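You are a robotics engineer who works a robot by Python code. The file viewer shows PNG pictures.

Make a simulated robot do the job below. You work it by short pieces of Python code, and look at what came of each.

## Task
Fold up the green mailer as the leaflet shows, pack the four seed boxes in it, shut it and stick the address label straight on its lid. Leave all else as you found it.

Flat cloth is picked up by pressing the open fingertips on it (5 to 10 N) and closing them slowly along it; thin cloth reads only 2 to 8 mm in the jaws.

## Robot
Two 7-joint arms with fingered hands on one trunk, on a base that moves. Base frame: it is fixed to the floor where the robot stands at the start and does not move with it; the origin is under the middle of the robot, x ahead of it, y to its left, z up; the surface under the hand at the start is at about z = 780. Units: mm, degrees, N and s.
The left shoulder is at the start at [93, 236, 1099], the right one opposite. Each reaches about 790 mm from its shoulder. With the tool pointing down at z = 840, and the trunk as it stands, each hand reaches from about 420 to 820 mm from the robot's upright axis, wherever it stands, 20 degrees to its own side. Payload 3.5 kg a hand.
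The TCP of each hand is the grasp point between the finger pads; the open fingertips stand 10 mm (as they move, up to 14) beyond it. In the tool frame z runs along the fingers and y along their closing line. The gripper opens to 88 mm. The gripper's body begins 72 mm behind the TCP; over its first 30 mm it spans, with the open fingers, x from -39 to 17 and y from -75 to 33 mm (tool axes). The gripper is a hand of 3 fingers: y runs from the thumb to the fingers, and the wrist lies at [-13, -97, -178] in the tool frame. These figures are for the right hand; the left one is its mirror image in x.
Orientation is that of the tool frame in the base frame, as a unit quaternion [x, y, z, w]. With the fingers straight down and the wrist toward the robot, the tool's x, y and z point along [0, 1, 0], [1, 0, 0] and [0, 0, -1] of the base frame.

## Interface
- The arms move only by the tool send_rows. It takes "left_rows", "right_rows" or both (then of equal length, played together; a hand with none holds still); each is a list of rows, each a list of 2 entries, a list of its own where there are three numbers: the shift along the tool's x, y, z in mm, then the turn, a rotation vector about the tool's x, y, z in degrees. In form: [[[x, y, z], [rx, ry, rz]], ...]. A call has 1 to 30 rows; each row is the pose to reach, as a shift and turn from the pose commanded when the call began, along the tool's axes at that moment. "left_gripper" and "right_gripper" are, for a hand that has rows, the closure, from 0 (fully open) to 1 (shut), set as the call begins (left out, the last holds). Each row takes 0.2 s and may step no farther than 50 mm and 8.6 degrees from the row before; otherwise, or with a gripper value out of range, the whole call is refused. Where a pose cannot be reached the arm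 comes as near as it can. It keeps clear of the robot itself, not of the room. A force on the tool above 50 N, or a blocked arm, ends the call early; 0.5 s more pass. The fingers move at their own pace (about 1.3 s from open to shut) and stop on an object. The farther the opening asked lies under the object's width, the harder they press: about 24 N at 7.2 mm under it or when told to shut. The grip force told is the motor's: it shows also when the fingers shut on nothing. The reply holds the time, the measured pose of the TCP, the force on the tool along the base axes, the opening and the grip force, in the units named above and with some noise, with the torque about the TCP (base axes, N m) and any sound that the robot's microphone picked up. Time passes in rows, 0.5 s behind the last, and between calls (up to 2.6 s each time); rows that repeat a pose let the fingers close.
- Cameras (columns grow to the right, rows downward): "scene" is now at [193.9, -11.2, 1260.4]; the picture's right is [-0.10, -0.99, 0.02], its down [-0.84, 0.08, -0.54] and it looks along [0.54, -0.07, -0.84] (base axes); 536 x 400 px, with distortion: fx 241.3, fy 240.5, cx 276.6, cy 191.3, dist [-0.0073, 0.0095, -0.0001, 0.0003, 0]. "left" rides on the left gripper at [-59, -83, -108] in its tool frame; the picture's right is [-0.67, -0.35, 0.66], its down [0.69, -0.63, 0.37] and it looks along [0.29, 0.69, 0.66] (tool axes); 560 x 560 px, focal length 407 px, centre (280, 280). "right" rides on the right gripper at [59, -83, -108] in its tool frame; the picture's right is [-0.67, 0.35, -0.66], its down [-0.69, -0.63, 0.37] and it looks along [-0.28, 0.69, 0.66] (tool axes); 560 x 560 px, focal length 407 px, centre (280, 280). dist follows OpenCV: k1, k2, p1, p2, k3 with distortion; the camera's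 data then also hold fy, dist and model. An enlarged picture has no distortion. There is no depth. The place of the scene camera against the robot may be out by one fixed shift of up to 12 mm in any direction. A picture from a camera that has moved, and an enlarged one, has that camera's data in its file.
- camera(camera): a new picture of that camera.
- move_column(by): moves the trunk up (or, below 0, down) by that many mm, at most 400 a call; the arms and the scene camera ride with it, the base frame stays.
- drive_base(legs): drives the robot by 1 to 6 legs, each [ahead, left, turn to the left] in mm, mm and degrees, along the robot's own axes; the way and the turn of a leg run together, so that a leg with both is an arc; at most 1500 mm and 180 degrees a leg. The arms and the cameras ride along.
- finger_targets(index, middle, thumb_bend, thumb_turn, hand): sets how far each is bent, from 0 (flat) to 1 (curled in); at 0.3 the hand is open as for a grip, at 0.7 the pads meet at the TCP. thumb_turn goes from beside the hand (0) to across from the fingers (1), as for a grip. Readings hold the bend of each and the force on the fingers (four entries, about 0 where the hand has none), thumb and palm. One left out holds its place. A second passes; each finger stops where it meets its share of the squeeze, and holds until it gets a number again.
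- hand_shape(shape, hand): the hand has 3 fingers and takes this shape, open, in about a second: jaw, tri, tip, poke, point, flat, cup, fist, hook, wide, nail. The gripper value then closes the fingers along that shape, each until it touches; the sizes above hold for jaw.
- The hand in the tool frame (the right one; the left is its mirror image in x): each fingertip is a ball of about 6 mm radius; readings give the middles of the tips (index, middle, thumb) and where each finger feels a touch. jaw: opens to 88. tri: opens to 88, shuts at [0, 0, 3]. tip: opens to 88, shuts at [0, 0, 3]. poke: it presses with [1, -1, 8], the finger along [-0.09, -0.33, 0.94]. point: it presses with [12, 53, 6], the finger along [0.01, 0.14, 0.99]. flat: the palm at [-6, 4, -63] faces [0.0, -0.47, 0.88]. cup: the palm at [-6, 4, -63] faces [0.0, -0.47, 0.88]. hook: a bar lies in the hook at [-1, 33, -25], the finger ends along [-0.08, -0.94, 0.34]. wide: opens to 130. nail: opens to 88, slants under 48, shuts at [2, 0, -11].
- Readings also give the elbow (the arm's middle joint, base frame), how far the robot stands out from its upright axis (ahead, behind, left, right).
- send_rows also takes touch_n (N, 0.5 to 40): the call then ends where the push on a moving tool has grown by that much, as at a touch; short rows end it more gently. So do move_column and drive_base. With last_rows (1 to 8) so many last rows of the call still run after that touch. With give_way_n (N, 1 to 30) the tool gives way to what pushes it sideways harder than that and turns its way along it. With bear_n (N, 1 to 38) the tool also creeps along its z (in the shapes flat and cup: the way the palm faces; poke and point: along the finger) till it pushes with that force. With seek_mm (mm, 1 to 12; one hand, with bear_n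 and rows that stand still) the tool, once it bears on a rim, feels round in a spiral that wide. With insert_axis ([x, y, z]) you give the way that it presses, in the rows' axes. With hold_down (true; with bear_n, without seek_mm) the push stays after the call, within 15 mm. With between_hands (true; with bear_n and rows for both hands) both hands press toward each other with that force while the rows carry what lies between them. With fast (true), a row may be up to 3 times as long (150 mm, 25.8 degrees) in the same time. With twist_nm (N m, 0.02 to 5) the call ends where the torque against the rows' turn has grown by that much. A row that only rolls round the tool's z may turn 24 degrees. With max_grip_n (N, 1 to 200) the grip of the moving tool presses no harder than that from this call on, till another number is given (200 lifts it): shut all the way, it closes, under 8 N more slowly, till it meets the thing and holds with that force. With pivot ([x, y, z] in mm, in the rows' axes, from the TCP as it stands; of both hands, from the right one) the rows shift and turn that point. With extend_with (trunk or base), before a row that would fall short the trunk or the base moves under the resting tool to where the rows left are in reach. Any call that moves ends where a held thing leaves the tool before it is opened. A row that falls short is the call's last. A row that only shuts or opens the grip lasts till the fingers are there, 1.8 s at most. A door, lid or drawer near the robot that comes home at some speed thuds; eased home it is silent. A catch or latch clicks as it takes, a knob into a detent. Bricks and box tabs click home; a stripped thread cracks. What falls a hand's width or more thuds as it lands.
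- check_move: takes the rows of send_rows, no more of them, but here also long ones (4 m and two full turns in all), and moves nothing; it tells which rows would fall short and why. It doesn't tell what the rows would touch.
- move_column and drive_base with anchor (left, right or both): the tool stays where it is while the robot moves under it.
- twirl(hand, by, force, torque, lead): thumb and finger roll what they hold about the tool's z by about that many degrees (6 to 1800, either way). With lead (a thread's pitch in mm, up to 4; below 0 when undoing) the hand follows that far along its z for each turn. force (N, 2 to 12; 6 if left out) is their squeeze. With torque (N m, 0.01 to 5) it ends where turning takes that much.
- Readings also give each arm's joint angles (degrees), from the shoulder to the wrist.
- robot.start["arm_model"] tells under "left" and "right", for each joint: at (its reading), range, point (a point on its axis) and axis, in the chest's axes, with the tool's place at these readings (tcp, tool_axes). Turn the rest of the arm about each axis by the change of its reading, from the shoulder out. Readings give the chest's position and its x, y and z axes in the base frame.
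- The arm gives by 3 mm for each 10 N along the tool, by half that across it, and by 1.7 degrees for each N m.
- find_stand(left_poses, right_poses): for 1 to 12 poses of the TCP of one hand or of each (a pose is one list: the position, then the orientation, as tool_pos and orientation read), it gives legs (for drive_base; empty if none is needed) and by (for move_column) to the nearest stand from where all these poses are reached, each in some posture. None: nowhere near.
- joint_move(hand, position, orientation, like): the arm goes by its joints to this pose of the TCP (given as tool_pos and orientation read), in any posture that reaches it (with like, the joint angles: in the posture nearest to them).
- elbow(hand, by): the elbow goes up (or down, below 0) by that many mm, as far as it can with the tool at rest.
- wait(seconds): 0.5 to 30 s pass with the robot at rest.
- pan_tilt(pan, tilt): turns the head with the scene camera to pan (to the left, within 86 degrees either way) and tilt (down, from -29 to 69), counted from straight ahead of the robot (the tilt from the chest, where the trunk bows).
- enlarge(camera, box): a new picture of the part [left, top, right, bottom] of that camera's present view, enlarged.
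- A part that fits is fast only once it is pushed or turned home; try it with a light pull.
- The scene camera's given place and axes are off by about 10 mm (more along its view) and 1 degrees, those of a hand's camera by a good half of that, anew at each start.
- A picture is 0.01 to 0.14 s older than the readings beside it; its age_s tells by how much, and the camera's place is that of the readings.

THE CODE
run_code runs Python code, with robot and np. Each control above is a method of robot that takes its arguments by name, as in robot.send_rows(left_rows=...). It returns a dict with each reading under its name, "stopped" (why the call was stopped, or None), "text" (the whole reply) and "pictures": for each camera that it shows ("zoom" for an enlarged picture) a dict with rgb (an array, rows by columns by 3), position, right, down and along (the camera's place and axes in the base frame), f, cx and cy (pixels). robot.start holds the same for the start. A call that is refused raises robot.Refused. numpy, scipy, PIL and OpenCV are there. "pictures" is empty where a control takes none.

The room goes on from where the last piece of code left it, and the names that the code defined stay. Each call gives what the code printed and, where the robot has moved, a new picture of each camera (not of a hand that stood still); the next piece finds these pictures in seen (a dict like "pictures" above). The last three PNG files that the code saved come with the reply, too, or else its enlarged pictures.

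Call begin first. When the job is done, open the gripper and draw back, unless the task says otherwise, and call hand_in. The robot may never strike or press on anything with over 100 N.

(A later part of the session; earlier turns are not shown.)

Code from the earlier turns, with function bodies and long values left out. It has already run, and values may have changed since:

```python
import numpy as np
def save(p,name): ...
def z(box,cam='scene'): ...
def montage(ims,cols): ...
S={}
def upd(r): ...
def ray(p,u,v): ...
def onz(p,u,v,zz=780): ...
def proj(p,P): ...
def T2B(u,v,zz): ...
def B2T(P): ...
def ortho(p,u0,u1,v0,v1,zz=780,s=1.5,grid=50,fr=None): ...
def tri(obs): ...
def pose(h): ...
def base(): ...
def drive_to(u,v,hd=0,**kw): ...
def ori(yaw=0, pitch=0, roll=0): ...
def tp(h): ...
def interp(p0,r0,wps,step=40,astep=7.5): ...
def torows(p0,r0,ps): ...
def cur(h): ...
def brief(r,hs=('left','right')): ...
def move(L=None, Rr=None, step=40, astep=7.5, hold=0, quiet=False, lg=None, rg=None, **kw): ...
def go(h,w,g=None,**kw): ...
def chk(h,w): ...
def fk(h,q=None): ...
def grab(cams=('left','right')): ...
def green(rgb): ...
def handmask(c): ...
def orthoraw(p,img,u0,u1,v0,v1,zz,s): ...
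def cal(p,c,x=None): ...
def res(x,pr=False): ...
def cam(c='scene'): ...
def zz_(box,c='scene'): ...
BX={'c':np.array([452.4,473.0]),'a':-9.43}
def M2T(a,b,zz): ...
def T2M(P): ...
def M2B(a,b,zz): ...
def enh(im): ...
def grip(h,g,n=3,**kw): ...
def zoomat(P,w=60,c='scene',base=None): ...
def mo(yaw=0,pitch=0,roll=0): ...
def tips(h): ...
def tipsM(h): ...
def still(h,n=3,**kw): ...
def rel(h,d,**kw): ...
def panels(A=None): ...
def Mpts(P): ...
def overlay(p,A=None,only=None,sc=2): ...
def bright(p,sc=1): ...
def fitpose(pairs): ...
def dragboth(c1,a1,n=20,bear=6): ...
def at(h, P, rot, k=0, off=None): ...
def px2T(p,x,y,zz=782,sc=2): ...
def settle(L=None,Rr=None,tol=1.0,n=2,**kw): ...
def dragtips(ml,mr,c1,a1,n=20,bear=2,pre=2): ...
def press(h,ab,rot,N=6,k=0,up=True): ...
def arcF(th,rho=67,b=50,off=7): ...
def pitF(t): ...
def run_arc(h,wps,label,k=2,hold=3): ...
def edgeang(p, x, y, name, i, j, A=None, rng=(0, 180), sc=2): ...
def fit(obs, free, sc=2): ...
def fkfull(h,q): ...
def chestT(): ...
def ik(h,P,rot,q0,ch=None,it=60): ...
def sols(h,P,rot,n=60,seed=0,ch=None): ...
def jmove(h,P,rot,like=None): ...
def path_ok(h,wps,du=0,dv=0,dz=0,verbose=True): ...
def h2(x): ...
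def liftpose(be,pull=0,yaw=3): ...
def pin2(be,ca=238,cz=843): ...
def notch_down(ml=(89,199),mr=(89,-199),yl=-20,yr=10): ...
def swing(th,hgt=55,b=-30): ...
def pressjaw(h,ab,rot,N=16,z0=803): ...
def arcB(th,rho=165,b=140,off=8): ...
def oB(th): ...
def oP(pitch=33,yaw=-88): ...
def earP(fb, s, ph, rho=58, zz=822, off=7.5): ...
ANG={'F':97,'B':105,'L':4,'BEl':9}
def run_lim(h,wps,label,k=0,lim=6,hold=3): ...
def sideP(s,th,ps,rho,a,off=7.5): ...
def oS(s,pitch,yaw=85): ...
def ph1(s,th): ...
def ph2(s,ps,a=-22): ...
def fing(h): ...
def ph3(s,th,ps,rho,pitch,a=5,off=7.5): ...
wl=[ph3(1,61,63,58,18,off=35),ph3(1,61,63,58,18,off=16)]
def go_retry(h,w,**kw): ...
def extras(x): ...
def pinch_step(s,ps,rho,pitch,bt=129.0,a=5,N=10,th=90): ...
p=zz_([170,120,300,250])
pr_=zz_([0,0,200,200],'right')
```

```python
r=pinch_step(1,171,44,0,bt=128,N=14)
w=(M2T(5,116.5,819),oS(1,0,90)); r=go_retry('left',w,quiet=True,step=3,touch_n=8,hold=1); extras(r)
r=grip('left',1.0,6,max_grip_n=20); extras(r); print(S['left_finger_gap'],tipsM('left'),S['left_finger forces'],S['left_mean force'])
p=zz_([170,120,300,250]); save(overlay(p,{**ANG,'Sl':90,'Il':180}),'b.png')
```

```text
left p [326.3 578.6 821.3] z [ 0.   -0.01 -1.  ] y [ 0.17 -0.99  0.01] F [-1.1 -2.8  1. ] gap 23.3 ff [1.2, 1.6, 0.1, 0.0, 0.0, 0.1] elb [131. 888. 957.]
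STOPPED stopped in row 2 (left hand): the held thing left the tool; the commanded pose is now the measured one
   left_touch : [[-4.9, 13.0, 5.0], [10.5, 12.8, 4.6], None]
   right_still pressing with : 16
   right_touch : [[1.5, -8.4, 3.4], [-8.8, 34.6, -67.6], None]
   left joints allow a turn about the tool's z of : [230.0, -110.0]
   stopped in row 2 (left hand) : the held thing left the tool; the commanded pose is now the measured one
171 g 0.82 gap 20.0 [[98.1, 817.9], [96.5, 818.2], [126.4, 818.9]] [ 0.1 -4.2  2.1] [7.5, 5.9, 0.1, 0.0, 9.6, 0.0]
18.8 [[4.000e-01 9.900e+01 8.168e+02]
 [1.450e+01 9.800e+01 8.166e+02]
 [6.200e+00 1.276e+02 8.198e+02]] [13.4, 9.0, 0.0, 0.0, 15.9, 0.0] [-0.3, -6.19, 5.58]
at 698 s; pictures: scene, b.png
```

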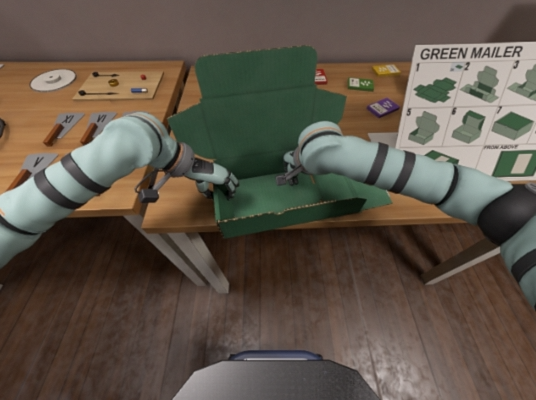

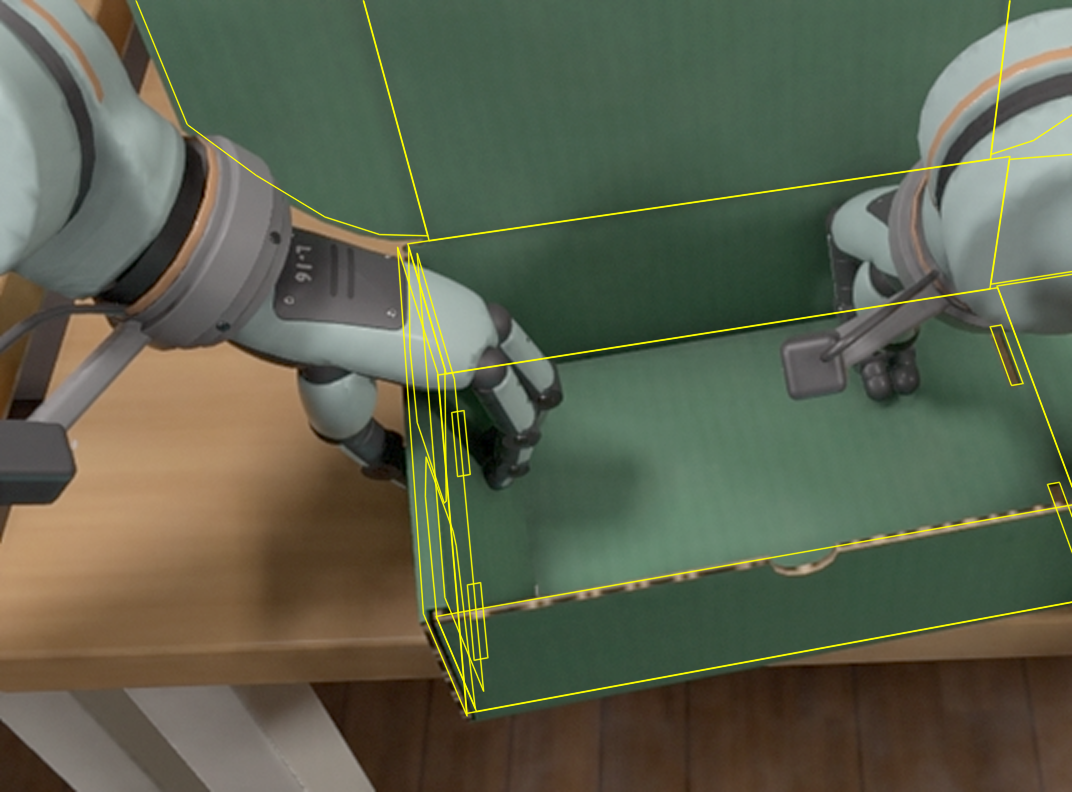

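```python
r=grip('left',1.0,3,max_grip_n=8); print(S['left_finger forces'])
pr,rr=tp('right')
r=go('right',[(pr+[-6,0,15],rr),(M2T(5,-50,830),mo(20,0)),(M2T(0,-15,825),mo(75,0))],quiet=True,step=15,hold=2)
pr_=cam('right'); save(overlay(pr_,{**ANG,'Sl':90,'Il':166}),'a.png')
u_,v_=proj(pr_,M2B(-30,100,790))[0]; print(u_,v_)
pz=zz_([int(max(0,u_-90)),int(max(0,v_-90)),int(max(0,u_-90))+180,int(max(0,v_-90))+180],'right'); save(bright(pz,2),'b.png')
```

```text
[6.8, 6.2, 0.0, 0.0, 5.2, 0.0]
248.43793118050917 156.7591547565267
at 703 s; pictures: scene, right, a.png, b.png
```

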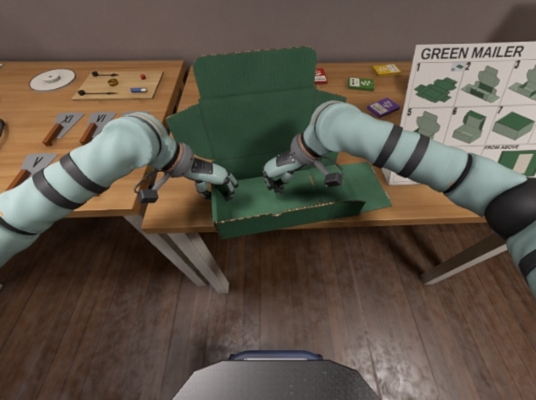

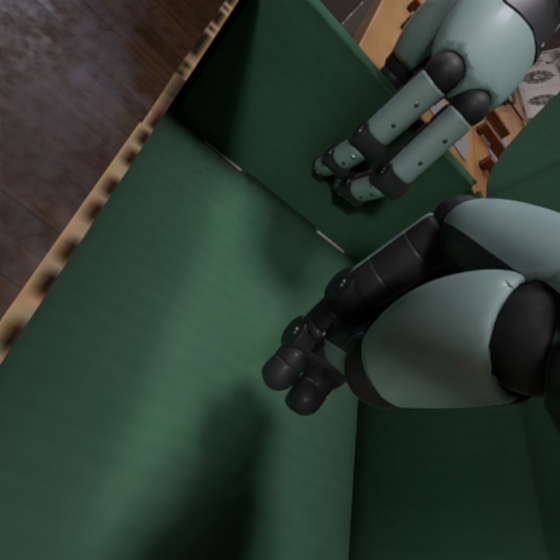

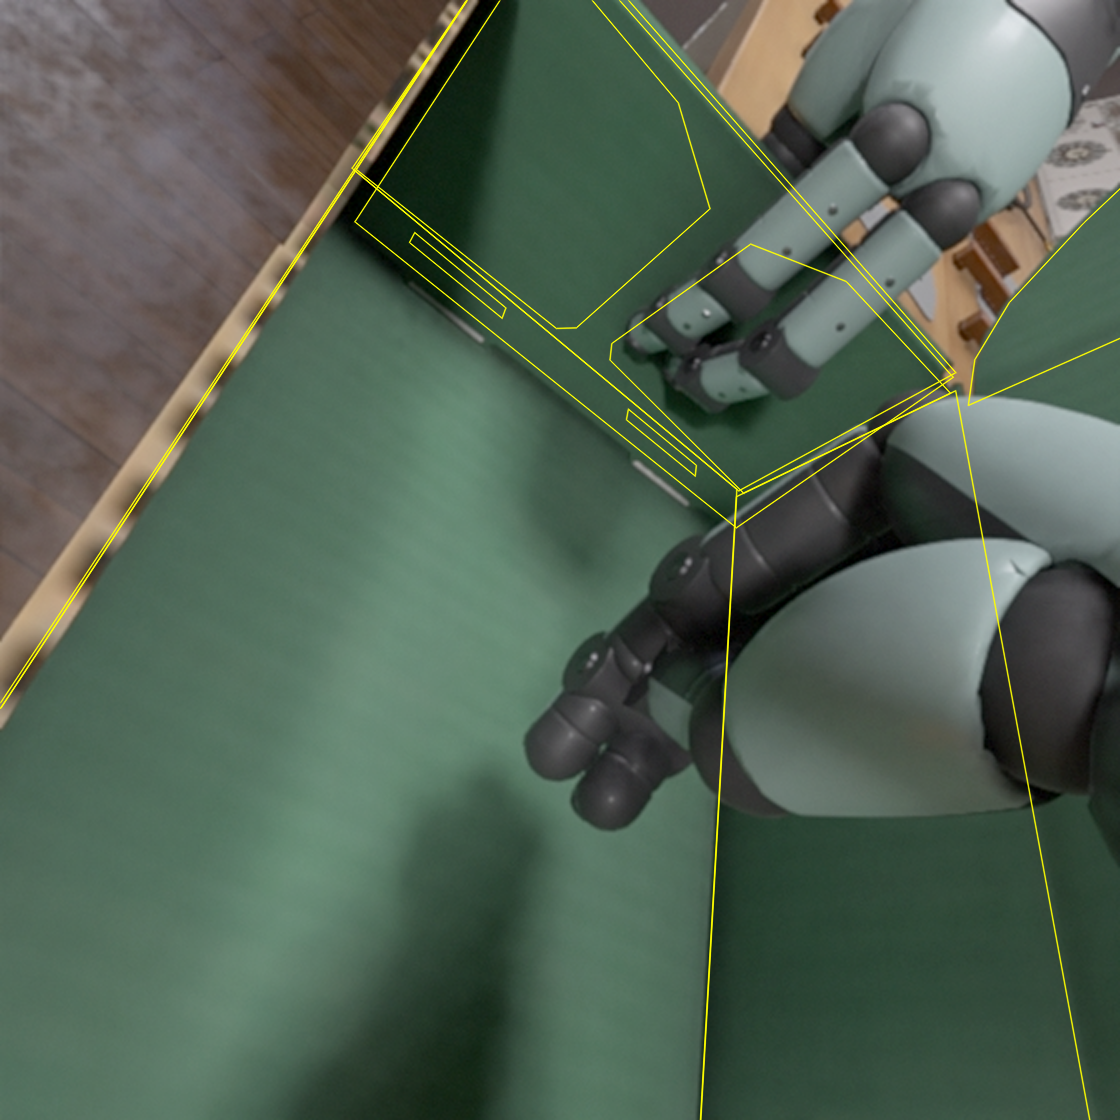

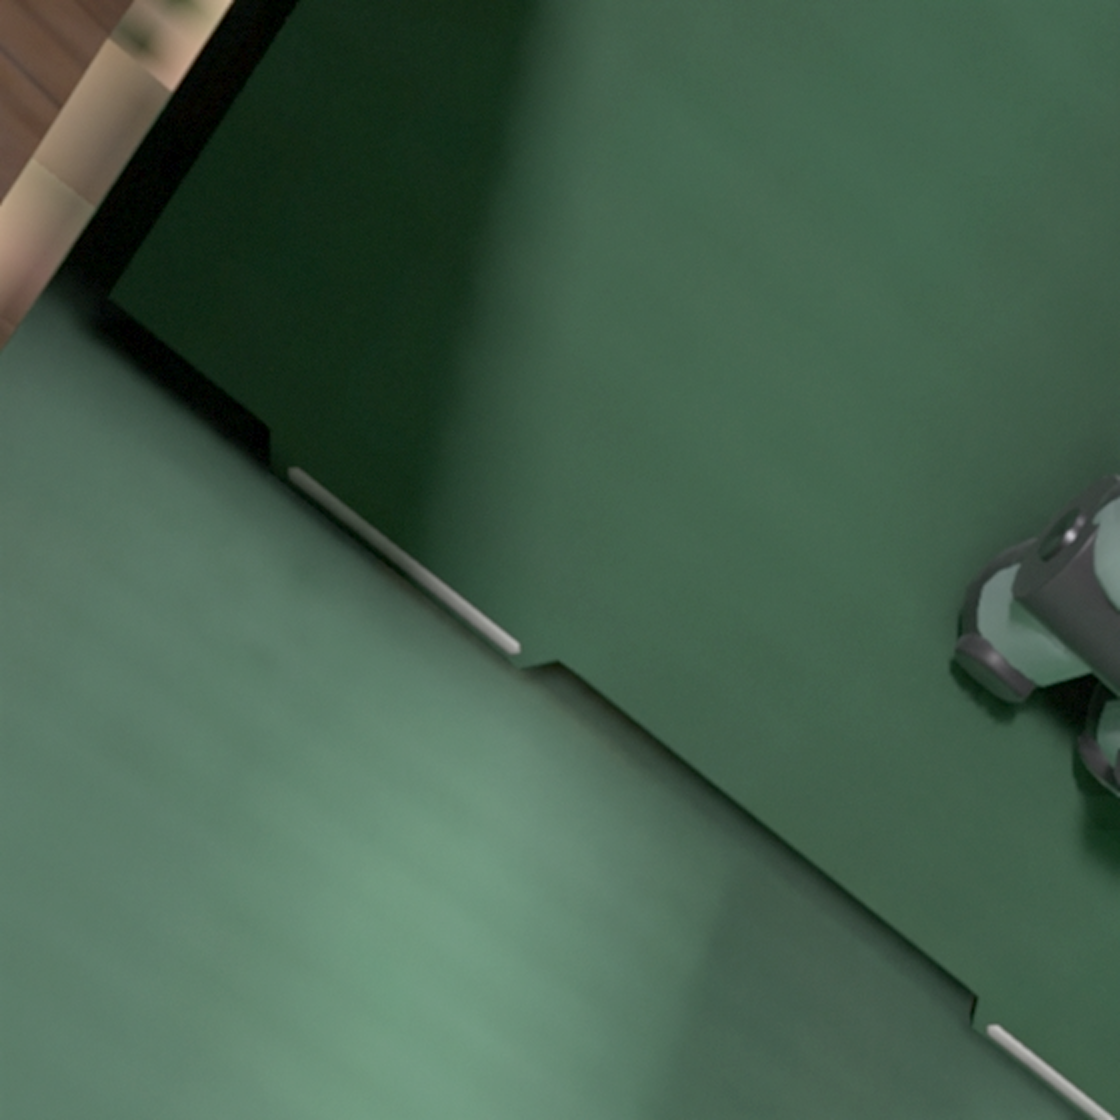

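```python
ps=cam('scene'); pl=cam('left'); pr=cam('right')
ANG.update(Sl=90,Il=165)
save(bright(ps,2),'a.png'); save(montage([bright(pl),bright(pr)],2),'b.png')
zq=zoomat(M2T(0,40,820),90); save(bright(zq),'c.png')
print(tipsM('left'),tipsM('right'),S['left_finger forces'],S['left_joint angles'],S['right_joint angles'])
```

```text
[[ -1.3  99.9 817.9]
 [ 13.7 100.7 817.8]
 [  5.4 130.6 818.6]] [[ -5.8 -20.6 818.3]
 [  6.  -24.4 819.3]
 [  4.4   1.8 825.7]] [5.1, 3.5, 0.0, 0.1, 6.7, 0.0] [54.2, 51.8, -38.0, 105.1, 105.8, -81.2, -4.7] [74.0, 38.8, -57.9, 89.8, 107.9, -72.1, -9.7]
at 703 s; pictures: a.png, b.png, c.png
```

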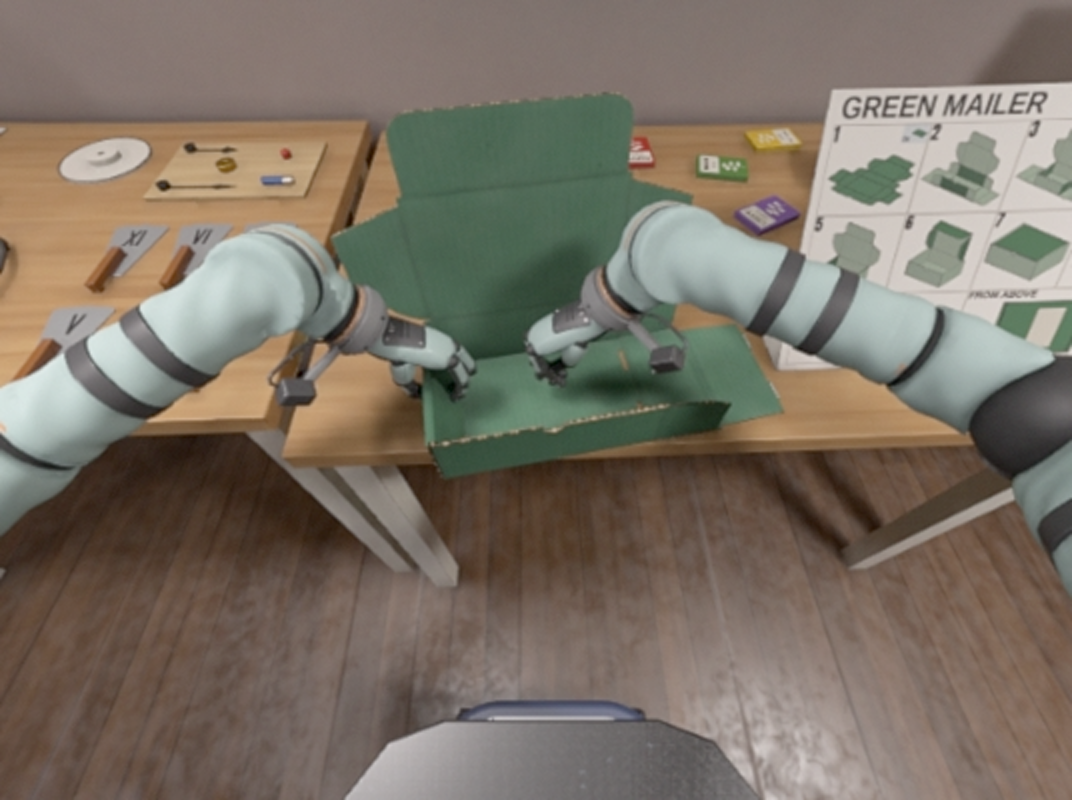

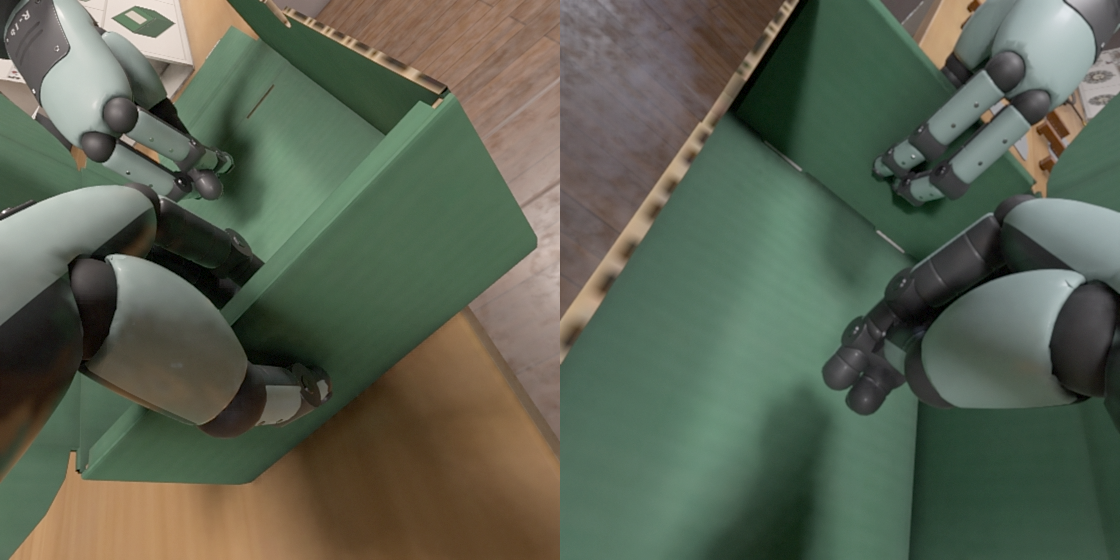

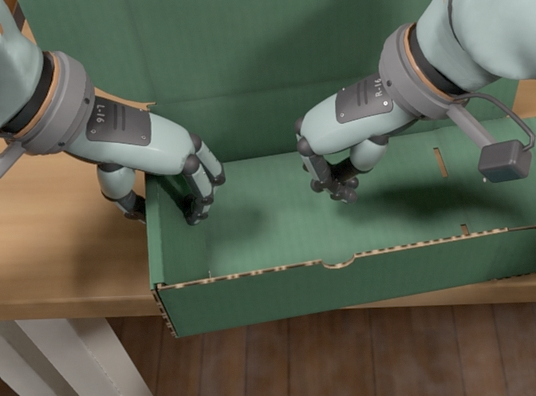

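```python
rot=oS(1,0,90)
r=go_retry('left',(M2T(5,110,819),rot),g=0.68,quiet=True,step=3,hold=2,touch_n=8); print(tipsM('left'),S['left_finger forces'],B2T(S['left_mean force']).round(1)); extras(r)
r=go_retry('left',(M2T(5,109.5,803),rot),quiet=True,step=4,hold=2,touch_n=6); print(tipsM('left'),S['left_finger forces'],B2T(S['left_mean force']).round(1)); extras(r)
pr=cam('right'); pl=cam('left'); save(montage([bright(pl),bright(pr)],2),'b.png')
```

```text
[[-5.000e-01  9.250e+01  8.129e+02]
 [ 1.440e+01  9.150e+01  8.119e+02]
 [ 6.200e+00  1.310e+02  8.132e+02]] [0.7, 0.4, 0.0, 0.1, 1.5, 0.0] [-0.2  0.4  0.7]
[[1.000e-01 9.230e+01 8.005e+02]
 [1.390e+01 9.280e+01 8.013e+02]
 [6.100e+00 1.305e+02 8.013e+02]] [0.9, 0.4, 0.0, 0.1, 1.8, 0.0] [-0.2  1.3  2.7]
at 706 s; pictures: scene, left, b.png
```

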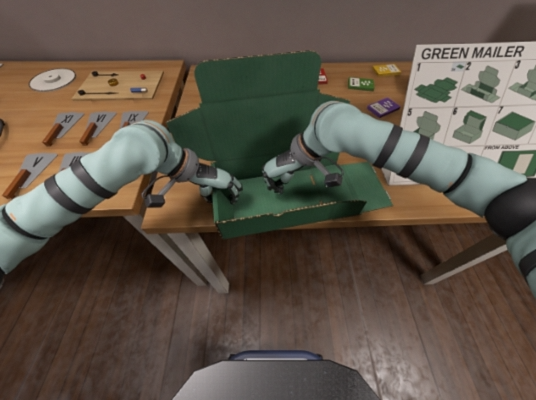

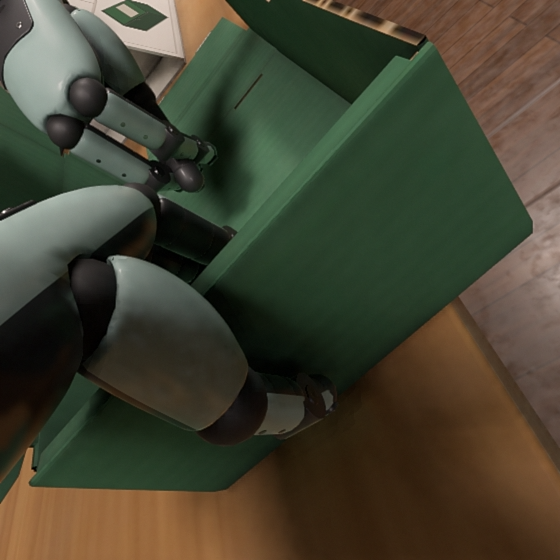

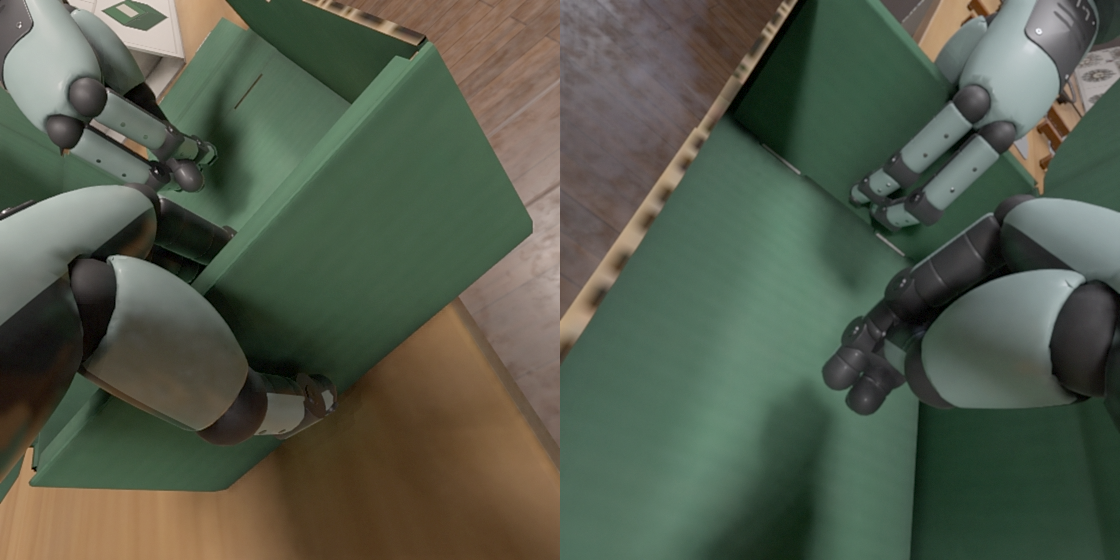

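```python
def rep(h,r):
    print(tipsM(h)[:,1:].tolist(),'gap',S[h+'_finger_gap'],S[h+'_finger forces'],B2T(S[h+'_mean force']).round(1),r['stopped']); extras(r)
r=go('left',(M2T(5,113,805),rot),g=1.0,quiet=True,step=1.5,hold=4,max_grip_n=12); rep('left',r)
r=go('left',(M2T(5,115,806),rot),g=1.0,quiet=True,step=1.5,hold=6,max_grip_n=30); rep('left',r)
pr=cam('right'); pl=cam('left'); save(montage([bright(pl),bright(pr)],2),'b.png')
```

```text
[[94.7, 801.6], [95.0, 801.7], [129.1, 802.6]] gap 22.7 [6.8, 2.5, 0.1, 0.0, 9.4, 0.0] [ 0.1 -0.1 -0.1] None
[[107.2, 805.5], [103.9, 805.8], [122.1, 807.4]] gap 10.5 [16.7, 6.8, 0.0, 0.1, 20.1, 0.0] [-0.1 -0.1 -0.4] None
at 710 s; pictures: scene, left, b.png
```

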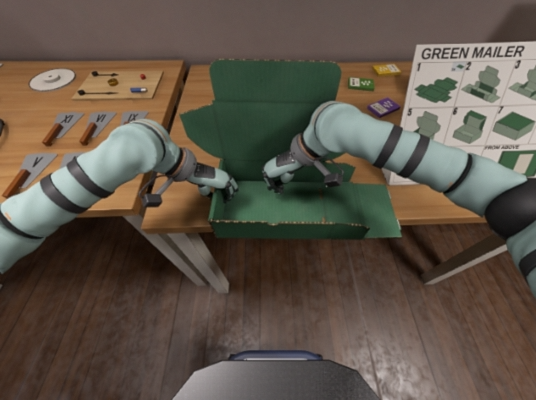

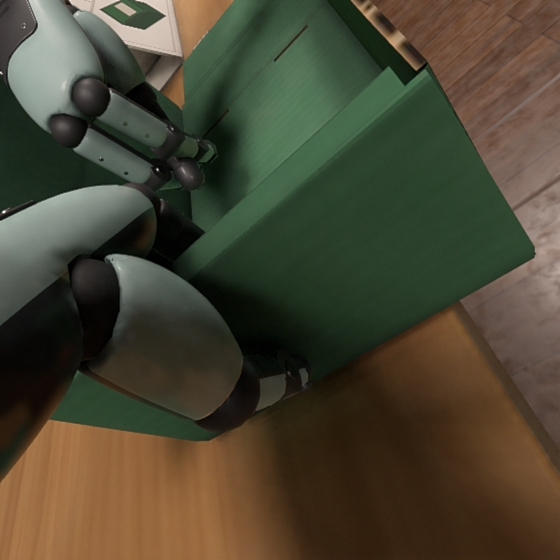

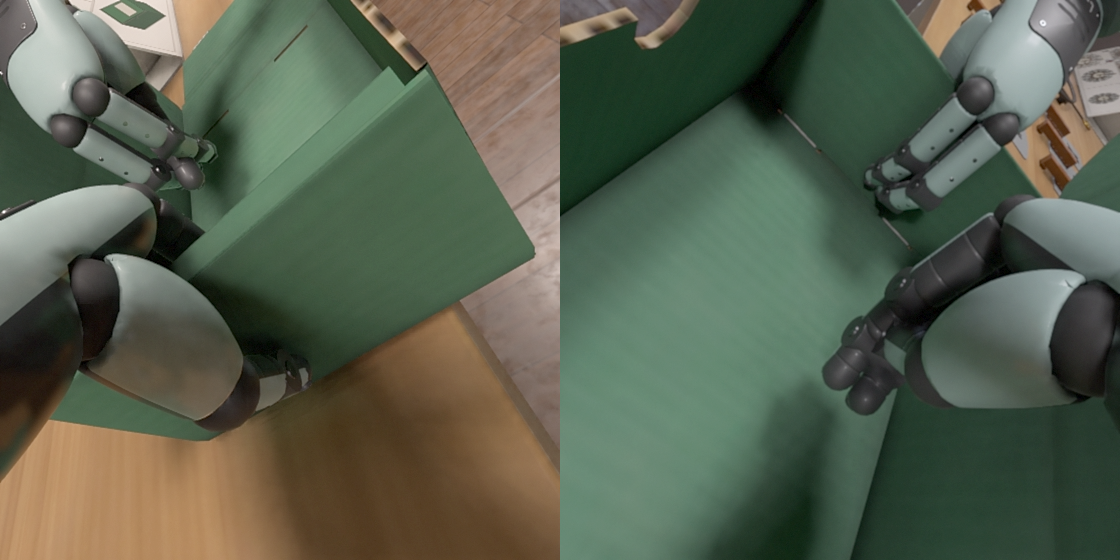

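```python
print(r['text'])
q=zz_([180,70,380,270],'right'); save(bright(q),'a.png')
ps=cam('scene'); q2=zoomat(M2T(0,0,820),130); save(bright(q2,2),'c.png')
```

```text
time_s: 709.5
left_tool_pos: [512.7, 423.8, 807.6]
left_orientation: [0.995, -0.1, 0.001, -0.002]
left_wrist_force: [-0.2, -1.0, -0.1]
left_mean force: [-0.11, -0.03, -0.4]
left_wrist_torque: [-0.01, 0.06, -0.05]
left_finger_gap: 10.5
left_grip_force: 24.3
left_shape: jaw
left_bend: [0.7, 0.67, 0.65, 1.0]
left_finger forces: [16.7, 6.8, 0.0, 0.1, 20.1, 0.0]
left_fingertips: [[-1.6, 7.5, 2.1], [8.6, 10.8, 1.8], [4.0, -7.4, 0.2]]
left_touch: [[0.1, 5.3, 2.1], [8.4, 7.3, 1.2], [2.4, -3.5, -0.4]]
left_joint angles: [53.2, 50.9, -38.5, 104.1, 104.5, -80.2, -6.1]
left_elbow: [439.3, 783.6, 945.4]
right_tool_pos: [481.4, 297.3, 817.5]
right_orientation: [0.226, 0.974, -0.003, -0.001]
right_wrist_force: [0.0, -0.3, 0.1]
right_mean force: [0.28, 0.07, 0.06]
right_wrist_torque: [0.02, 0.04, 0.0]
right_finger_gap: 0.0
right_grip_force: 24.2
right_shape: jaw
right_bend: [0.75, 0.75, 0.78, 1.0]
right_finger forces: [0.1, 0.0, 0.0, 0.0, 0.0, 0.0]
right_fingertips: [[3.5, -6.0, -0.3], [-8.9, -6.7, -1.2], [-0.8, 18.2, -7.9]]
right_joint angles: [74.0, 38.9, -57.9, 89.9, 107.7, -72.0, -9.5]
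right_elbow: [205.6, 53.9, 990.2]
left joints allow a turn about the tool's z of: [230.0, -110.0]
trunk travel left (down, up): [-165.0, 289.0]
robot x, y, heading: [4.3, 504.4, -23.4]
stands out: [583.0, 253.0, 500.0, 409.0]
chest position: [42.9, 492.2, 1084.5]
chest axes: [[0.896, -0.3839, -0.2231], [0.3937, 0.9192, -0.0005], [0.2053, -0.0874, 0.9748]]
head pan, tilt: [-0.1, 42.1]
at 710 s; pictures: a.png, c.png
```

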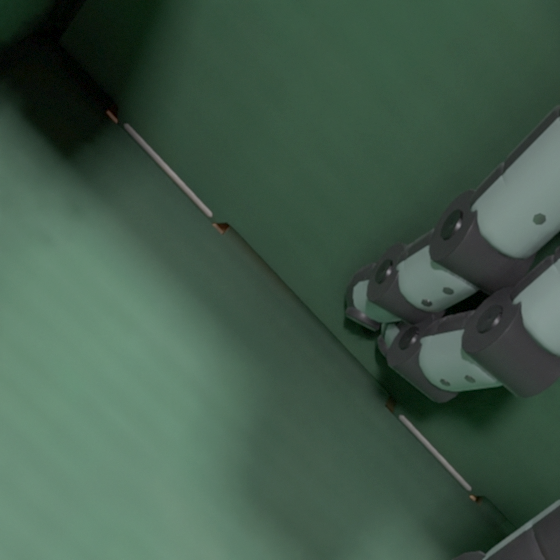

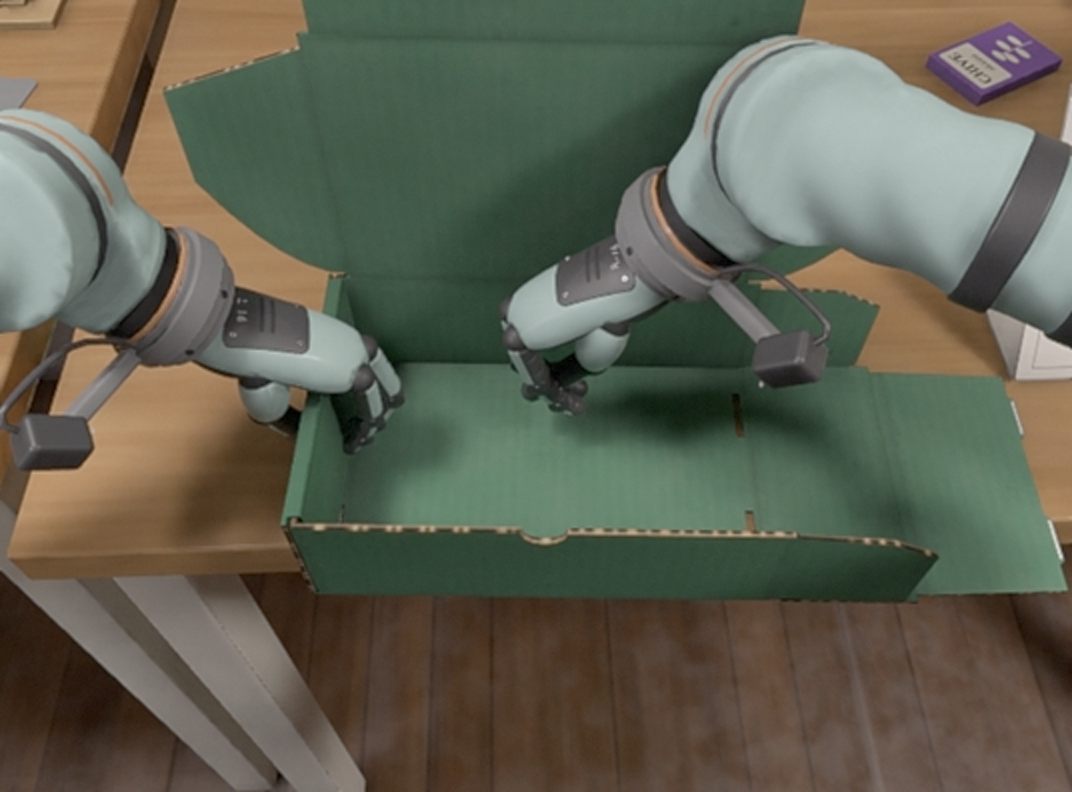

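```python
r=go('left',(M2T(5,115,805),rot),g=1.0,quiet=True,step=1.5,hold=3,max_grip_n=4); rep('left',r)
q=zz_([180,70,380,270],'right')
r=grip('left',0.72,5); rep('left',r)
q2=zz_([180,70,380,270],'right'); save(montage([bright(q),bright(q2)],2),'a.png')
```

```text
[[104.6, 800.3], [102.3, 801.0], [124.0, 802.4]] gap 11.2 [1.4, 1.5, 0.0, 0.0, 2.4, 0.0] [ 0.1 -0.1  0.5] None
    heard click, click
[[96.2, 799.4], [96.6, 801.3], [133.0, 800.0]] gap 23.0 [0.0, 0.0, 0.0, 0.0, 0.0, 0.1] [ 0.2 -0.1  0.4] None
at 713 s; pictures: scene, left, a.png
```

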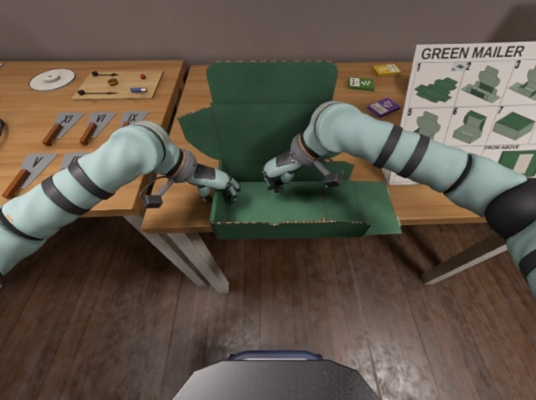

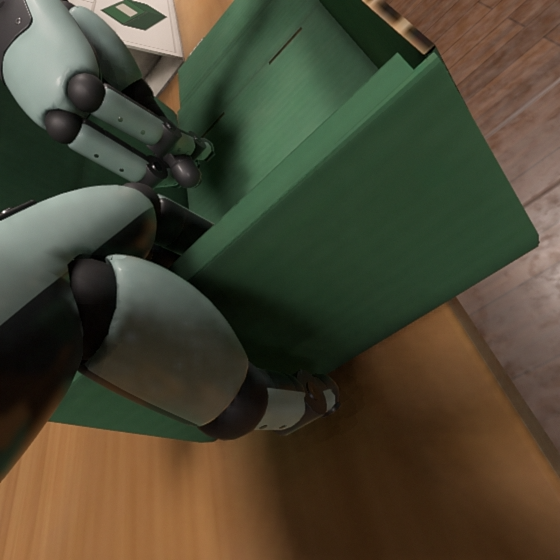

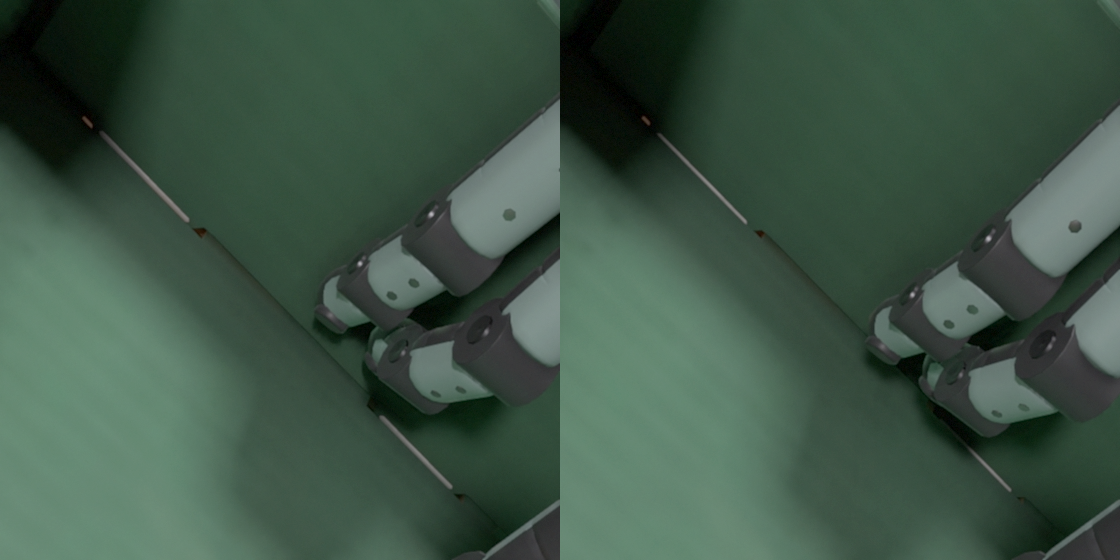

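```python
ANG.update(Sl=90,Il=180)
q2=zoomat(M2T(0,0,820),130); Q2=q2
BX['a']=-2.5; BX['c']=np.array([322.,466.])
save(overlay(q2),'c.png')
```

```text
at 713 s; pictures: c.png
```

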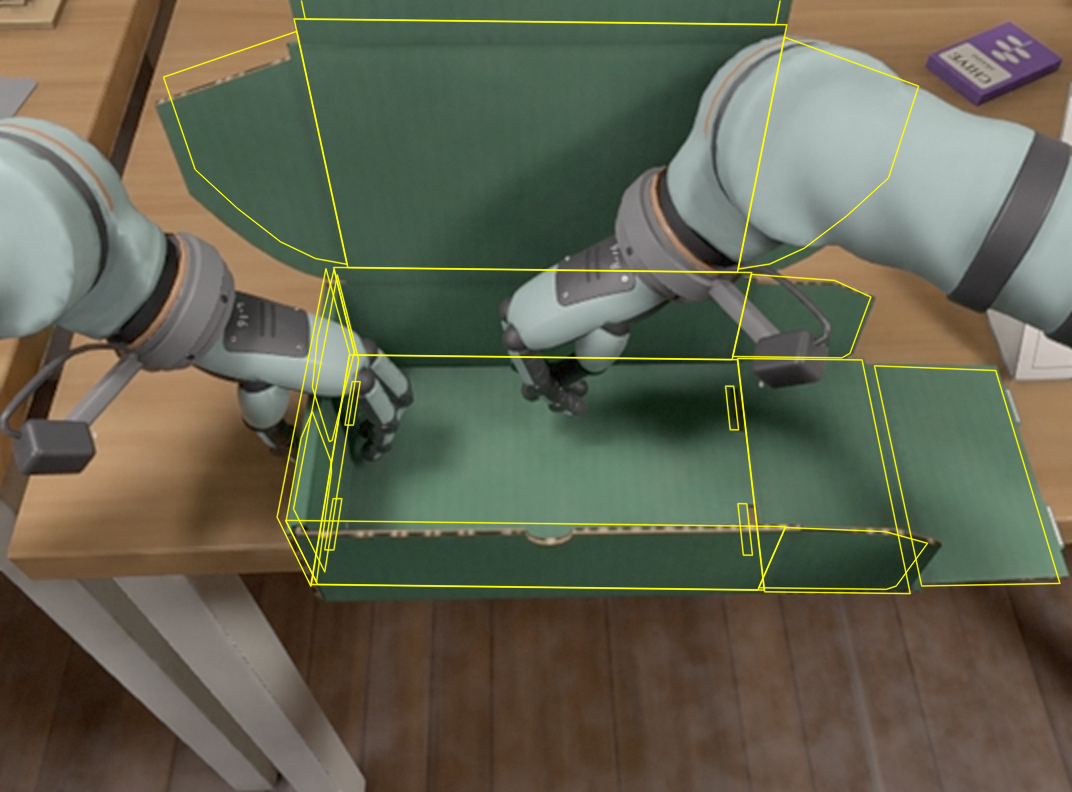

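```python
obs=[(Q2,'F',3,326,600),(Q2,'F',2,298,529),(Q2,'Ir',2,1066,578),(Q2,'Ir',1,1002,366),(Q2,'L',2,290,44),(Q2,'Wl',5,159,103)]
# vertex order check
Pn=panels(ANG)
for nm in('F','Ir','L','Wl'): print(nm,((proj(Q2,Mpts(Pn[nm]))+.5)*2-.5).round().tolist())
```

```text
F [[757.0, 589.0], [785.0, 526.0], [285.0, 520.0], [317.0, 584.0]]
Ir [[921.0, 585.0], [1059.0, 583.0], [995.0, 370.0], [874.0, 365.0]]
L [[737.0, 272.0], [786.0, 24.0], [294.0, 18.0], [347.0, 267.0]]
Wl [[347.0, 264.0], [315.0, 258.0], [280.0, 241.0], [237.0, 208.0], [195.0, 169.0], [163.0, 77.0], [296.0, 31.0]]
at 713 s; pictures: none, as the robot has not moved
```

```python
obs=[(Q2,'F',3,327,600),(Q2,'F',2,299,529),(Q2,'Ir',(1,2),1050,530),(Q2,'Ir',(2,3),950,364),(Q2,'L',2,289,44),(Q2,'Wl',5,159,103),(Q2,'F',(0,3),700,598),(Q2,'floor',(1,2),480,366),(Q2,'L',(0,3),450,281)]
fit(obs,['u','v','a','F','B','L'])
save(overlay(Q2),'c.png'); print(tipsM('left'),tipsM('right'))
print('table edge',px2T(Q2,100,552,780),px2T(Q2,1068,530,780),px2T(Q2,20,553,780),px2T(Q2,165,30,780))
```

```text
{'u': np.float64(315.6), 'v': np.float64(461.9), 'a': np.float64(-0.8), 'F': np.float64(92.9), 'B': np.float64(88.2), 'L': np.float64(0.1)} res [ 0.   0.6 -0.7 -0.1 -1.5  1.3  0.7 -0.1 -1.2 -0.1 -1.3 -0.2 -0.1]
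[[  7.8  99.2 799.4]
 [ 21.  102.  801.3]
 [  5.5 136.2 800. ]] [[ 22.8 -16.7 817.8]
 [ 35.1 -18.3 818.7]
 [ 28.8   7.2 825.3]]
table edge [272.73365178 708.1657772 ] [270.2042665  172.13239122] [273.43426624 751.61185038] [745.89617033 764.5620762 ]
at 713 s; pictures: c.png
```

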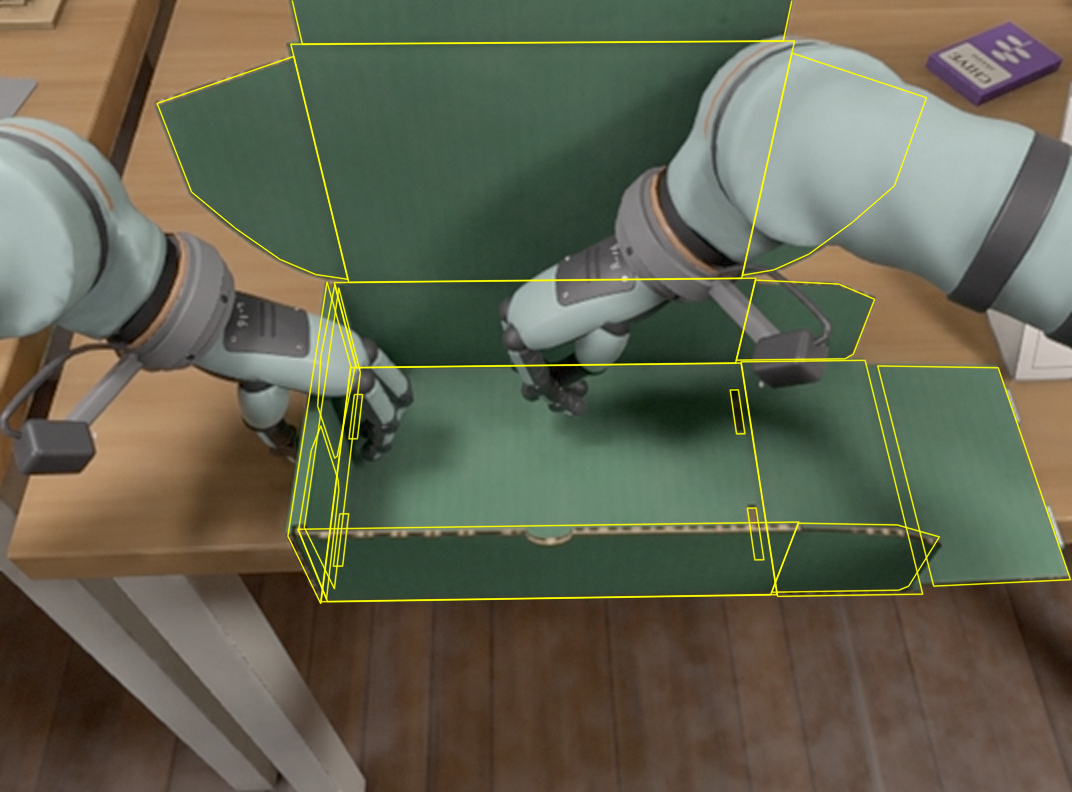

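```python
rot=oS(1,0,90)
r=go('left',(M2T(22,118,812),rot),quiet=True,step=5,hold=1,touch_n=4); settle(L=(M2T(22,118,812),rot))
r=grip('left',1.0,6,max_grip_n=6); rep('left',r)
print(base())
b0=base(); p0=tp('left')[0]
r=drive_to(b0[0][0],b0[0][1]+125,b0[1]); extras(r); brief(r)
BX['c']=BX['c']+(tp('left')[0]-p0)[:2]
Q2=zoomat(M2T(0,0,820),130); save(overlay(Q2),'c.png')
```

```text
[[109.6, 808.7], [110.0, 808.7], [128.0, 809.8]] gap 4.4 [4.2, 1.8, 0.1, 0.0, 6.4, 0.1] [0.  0.  0.1] None
(array([-177.57068982,  472.12974924]), np.float64(-2.299999999999997))
drive None (array([-176.86723315,  603.91899443]), np.float64(-2.099999999999998))
left p [338.7 709.  812.9] z [ 0.01  0.   -1.  ] y [-0. -1. -0.] F [-0.8  0.4 -0.5] gap 4.2 ff [4.3, 2.0, 0.0, 0.1, 6.5, 0.0] elb [ 141. 1001.  952.]
right p [341.2 579.4 816.5] z [-0.  0. -1.] y [0.08 1.   0.  ] F [ 0.6  0.3 -0.2] gap 0.0 ff [0.1, 0.1, 0.1, 0.0, 0.0, 0.1] elb [173. 253. 988.]
   left_touch : [[-4.5, 5.1, 4.6], [9.7, 5.0, 3.3], [-0.7, -6.0, 2.5]]
at 719 s; pictures: scene, right, left, c.png
```

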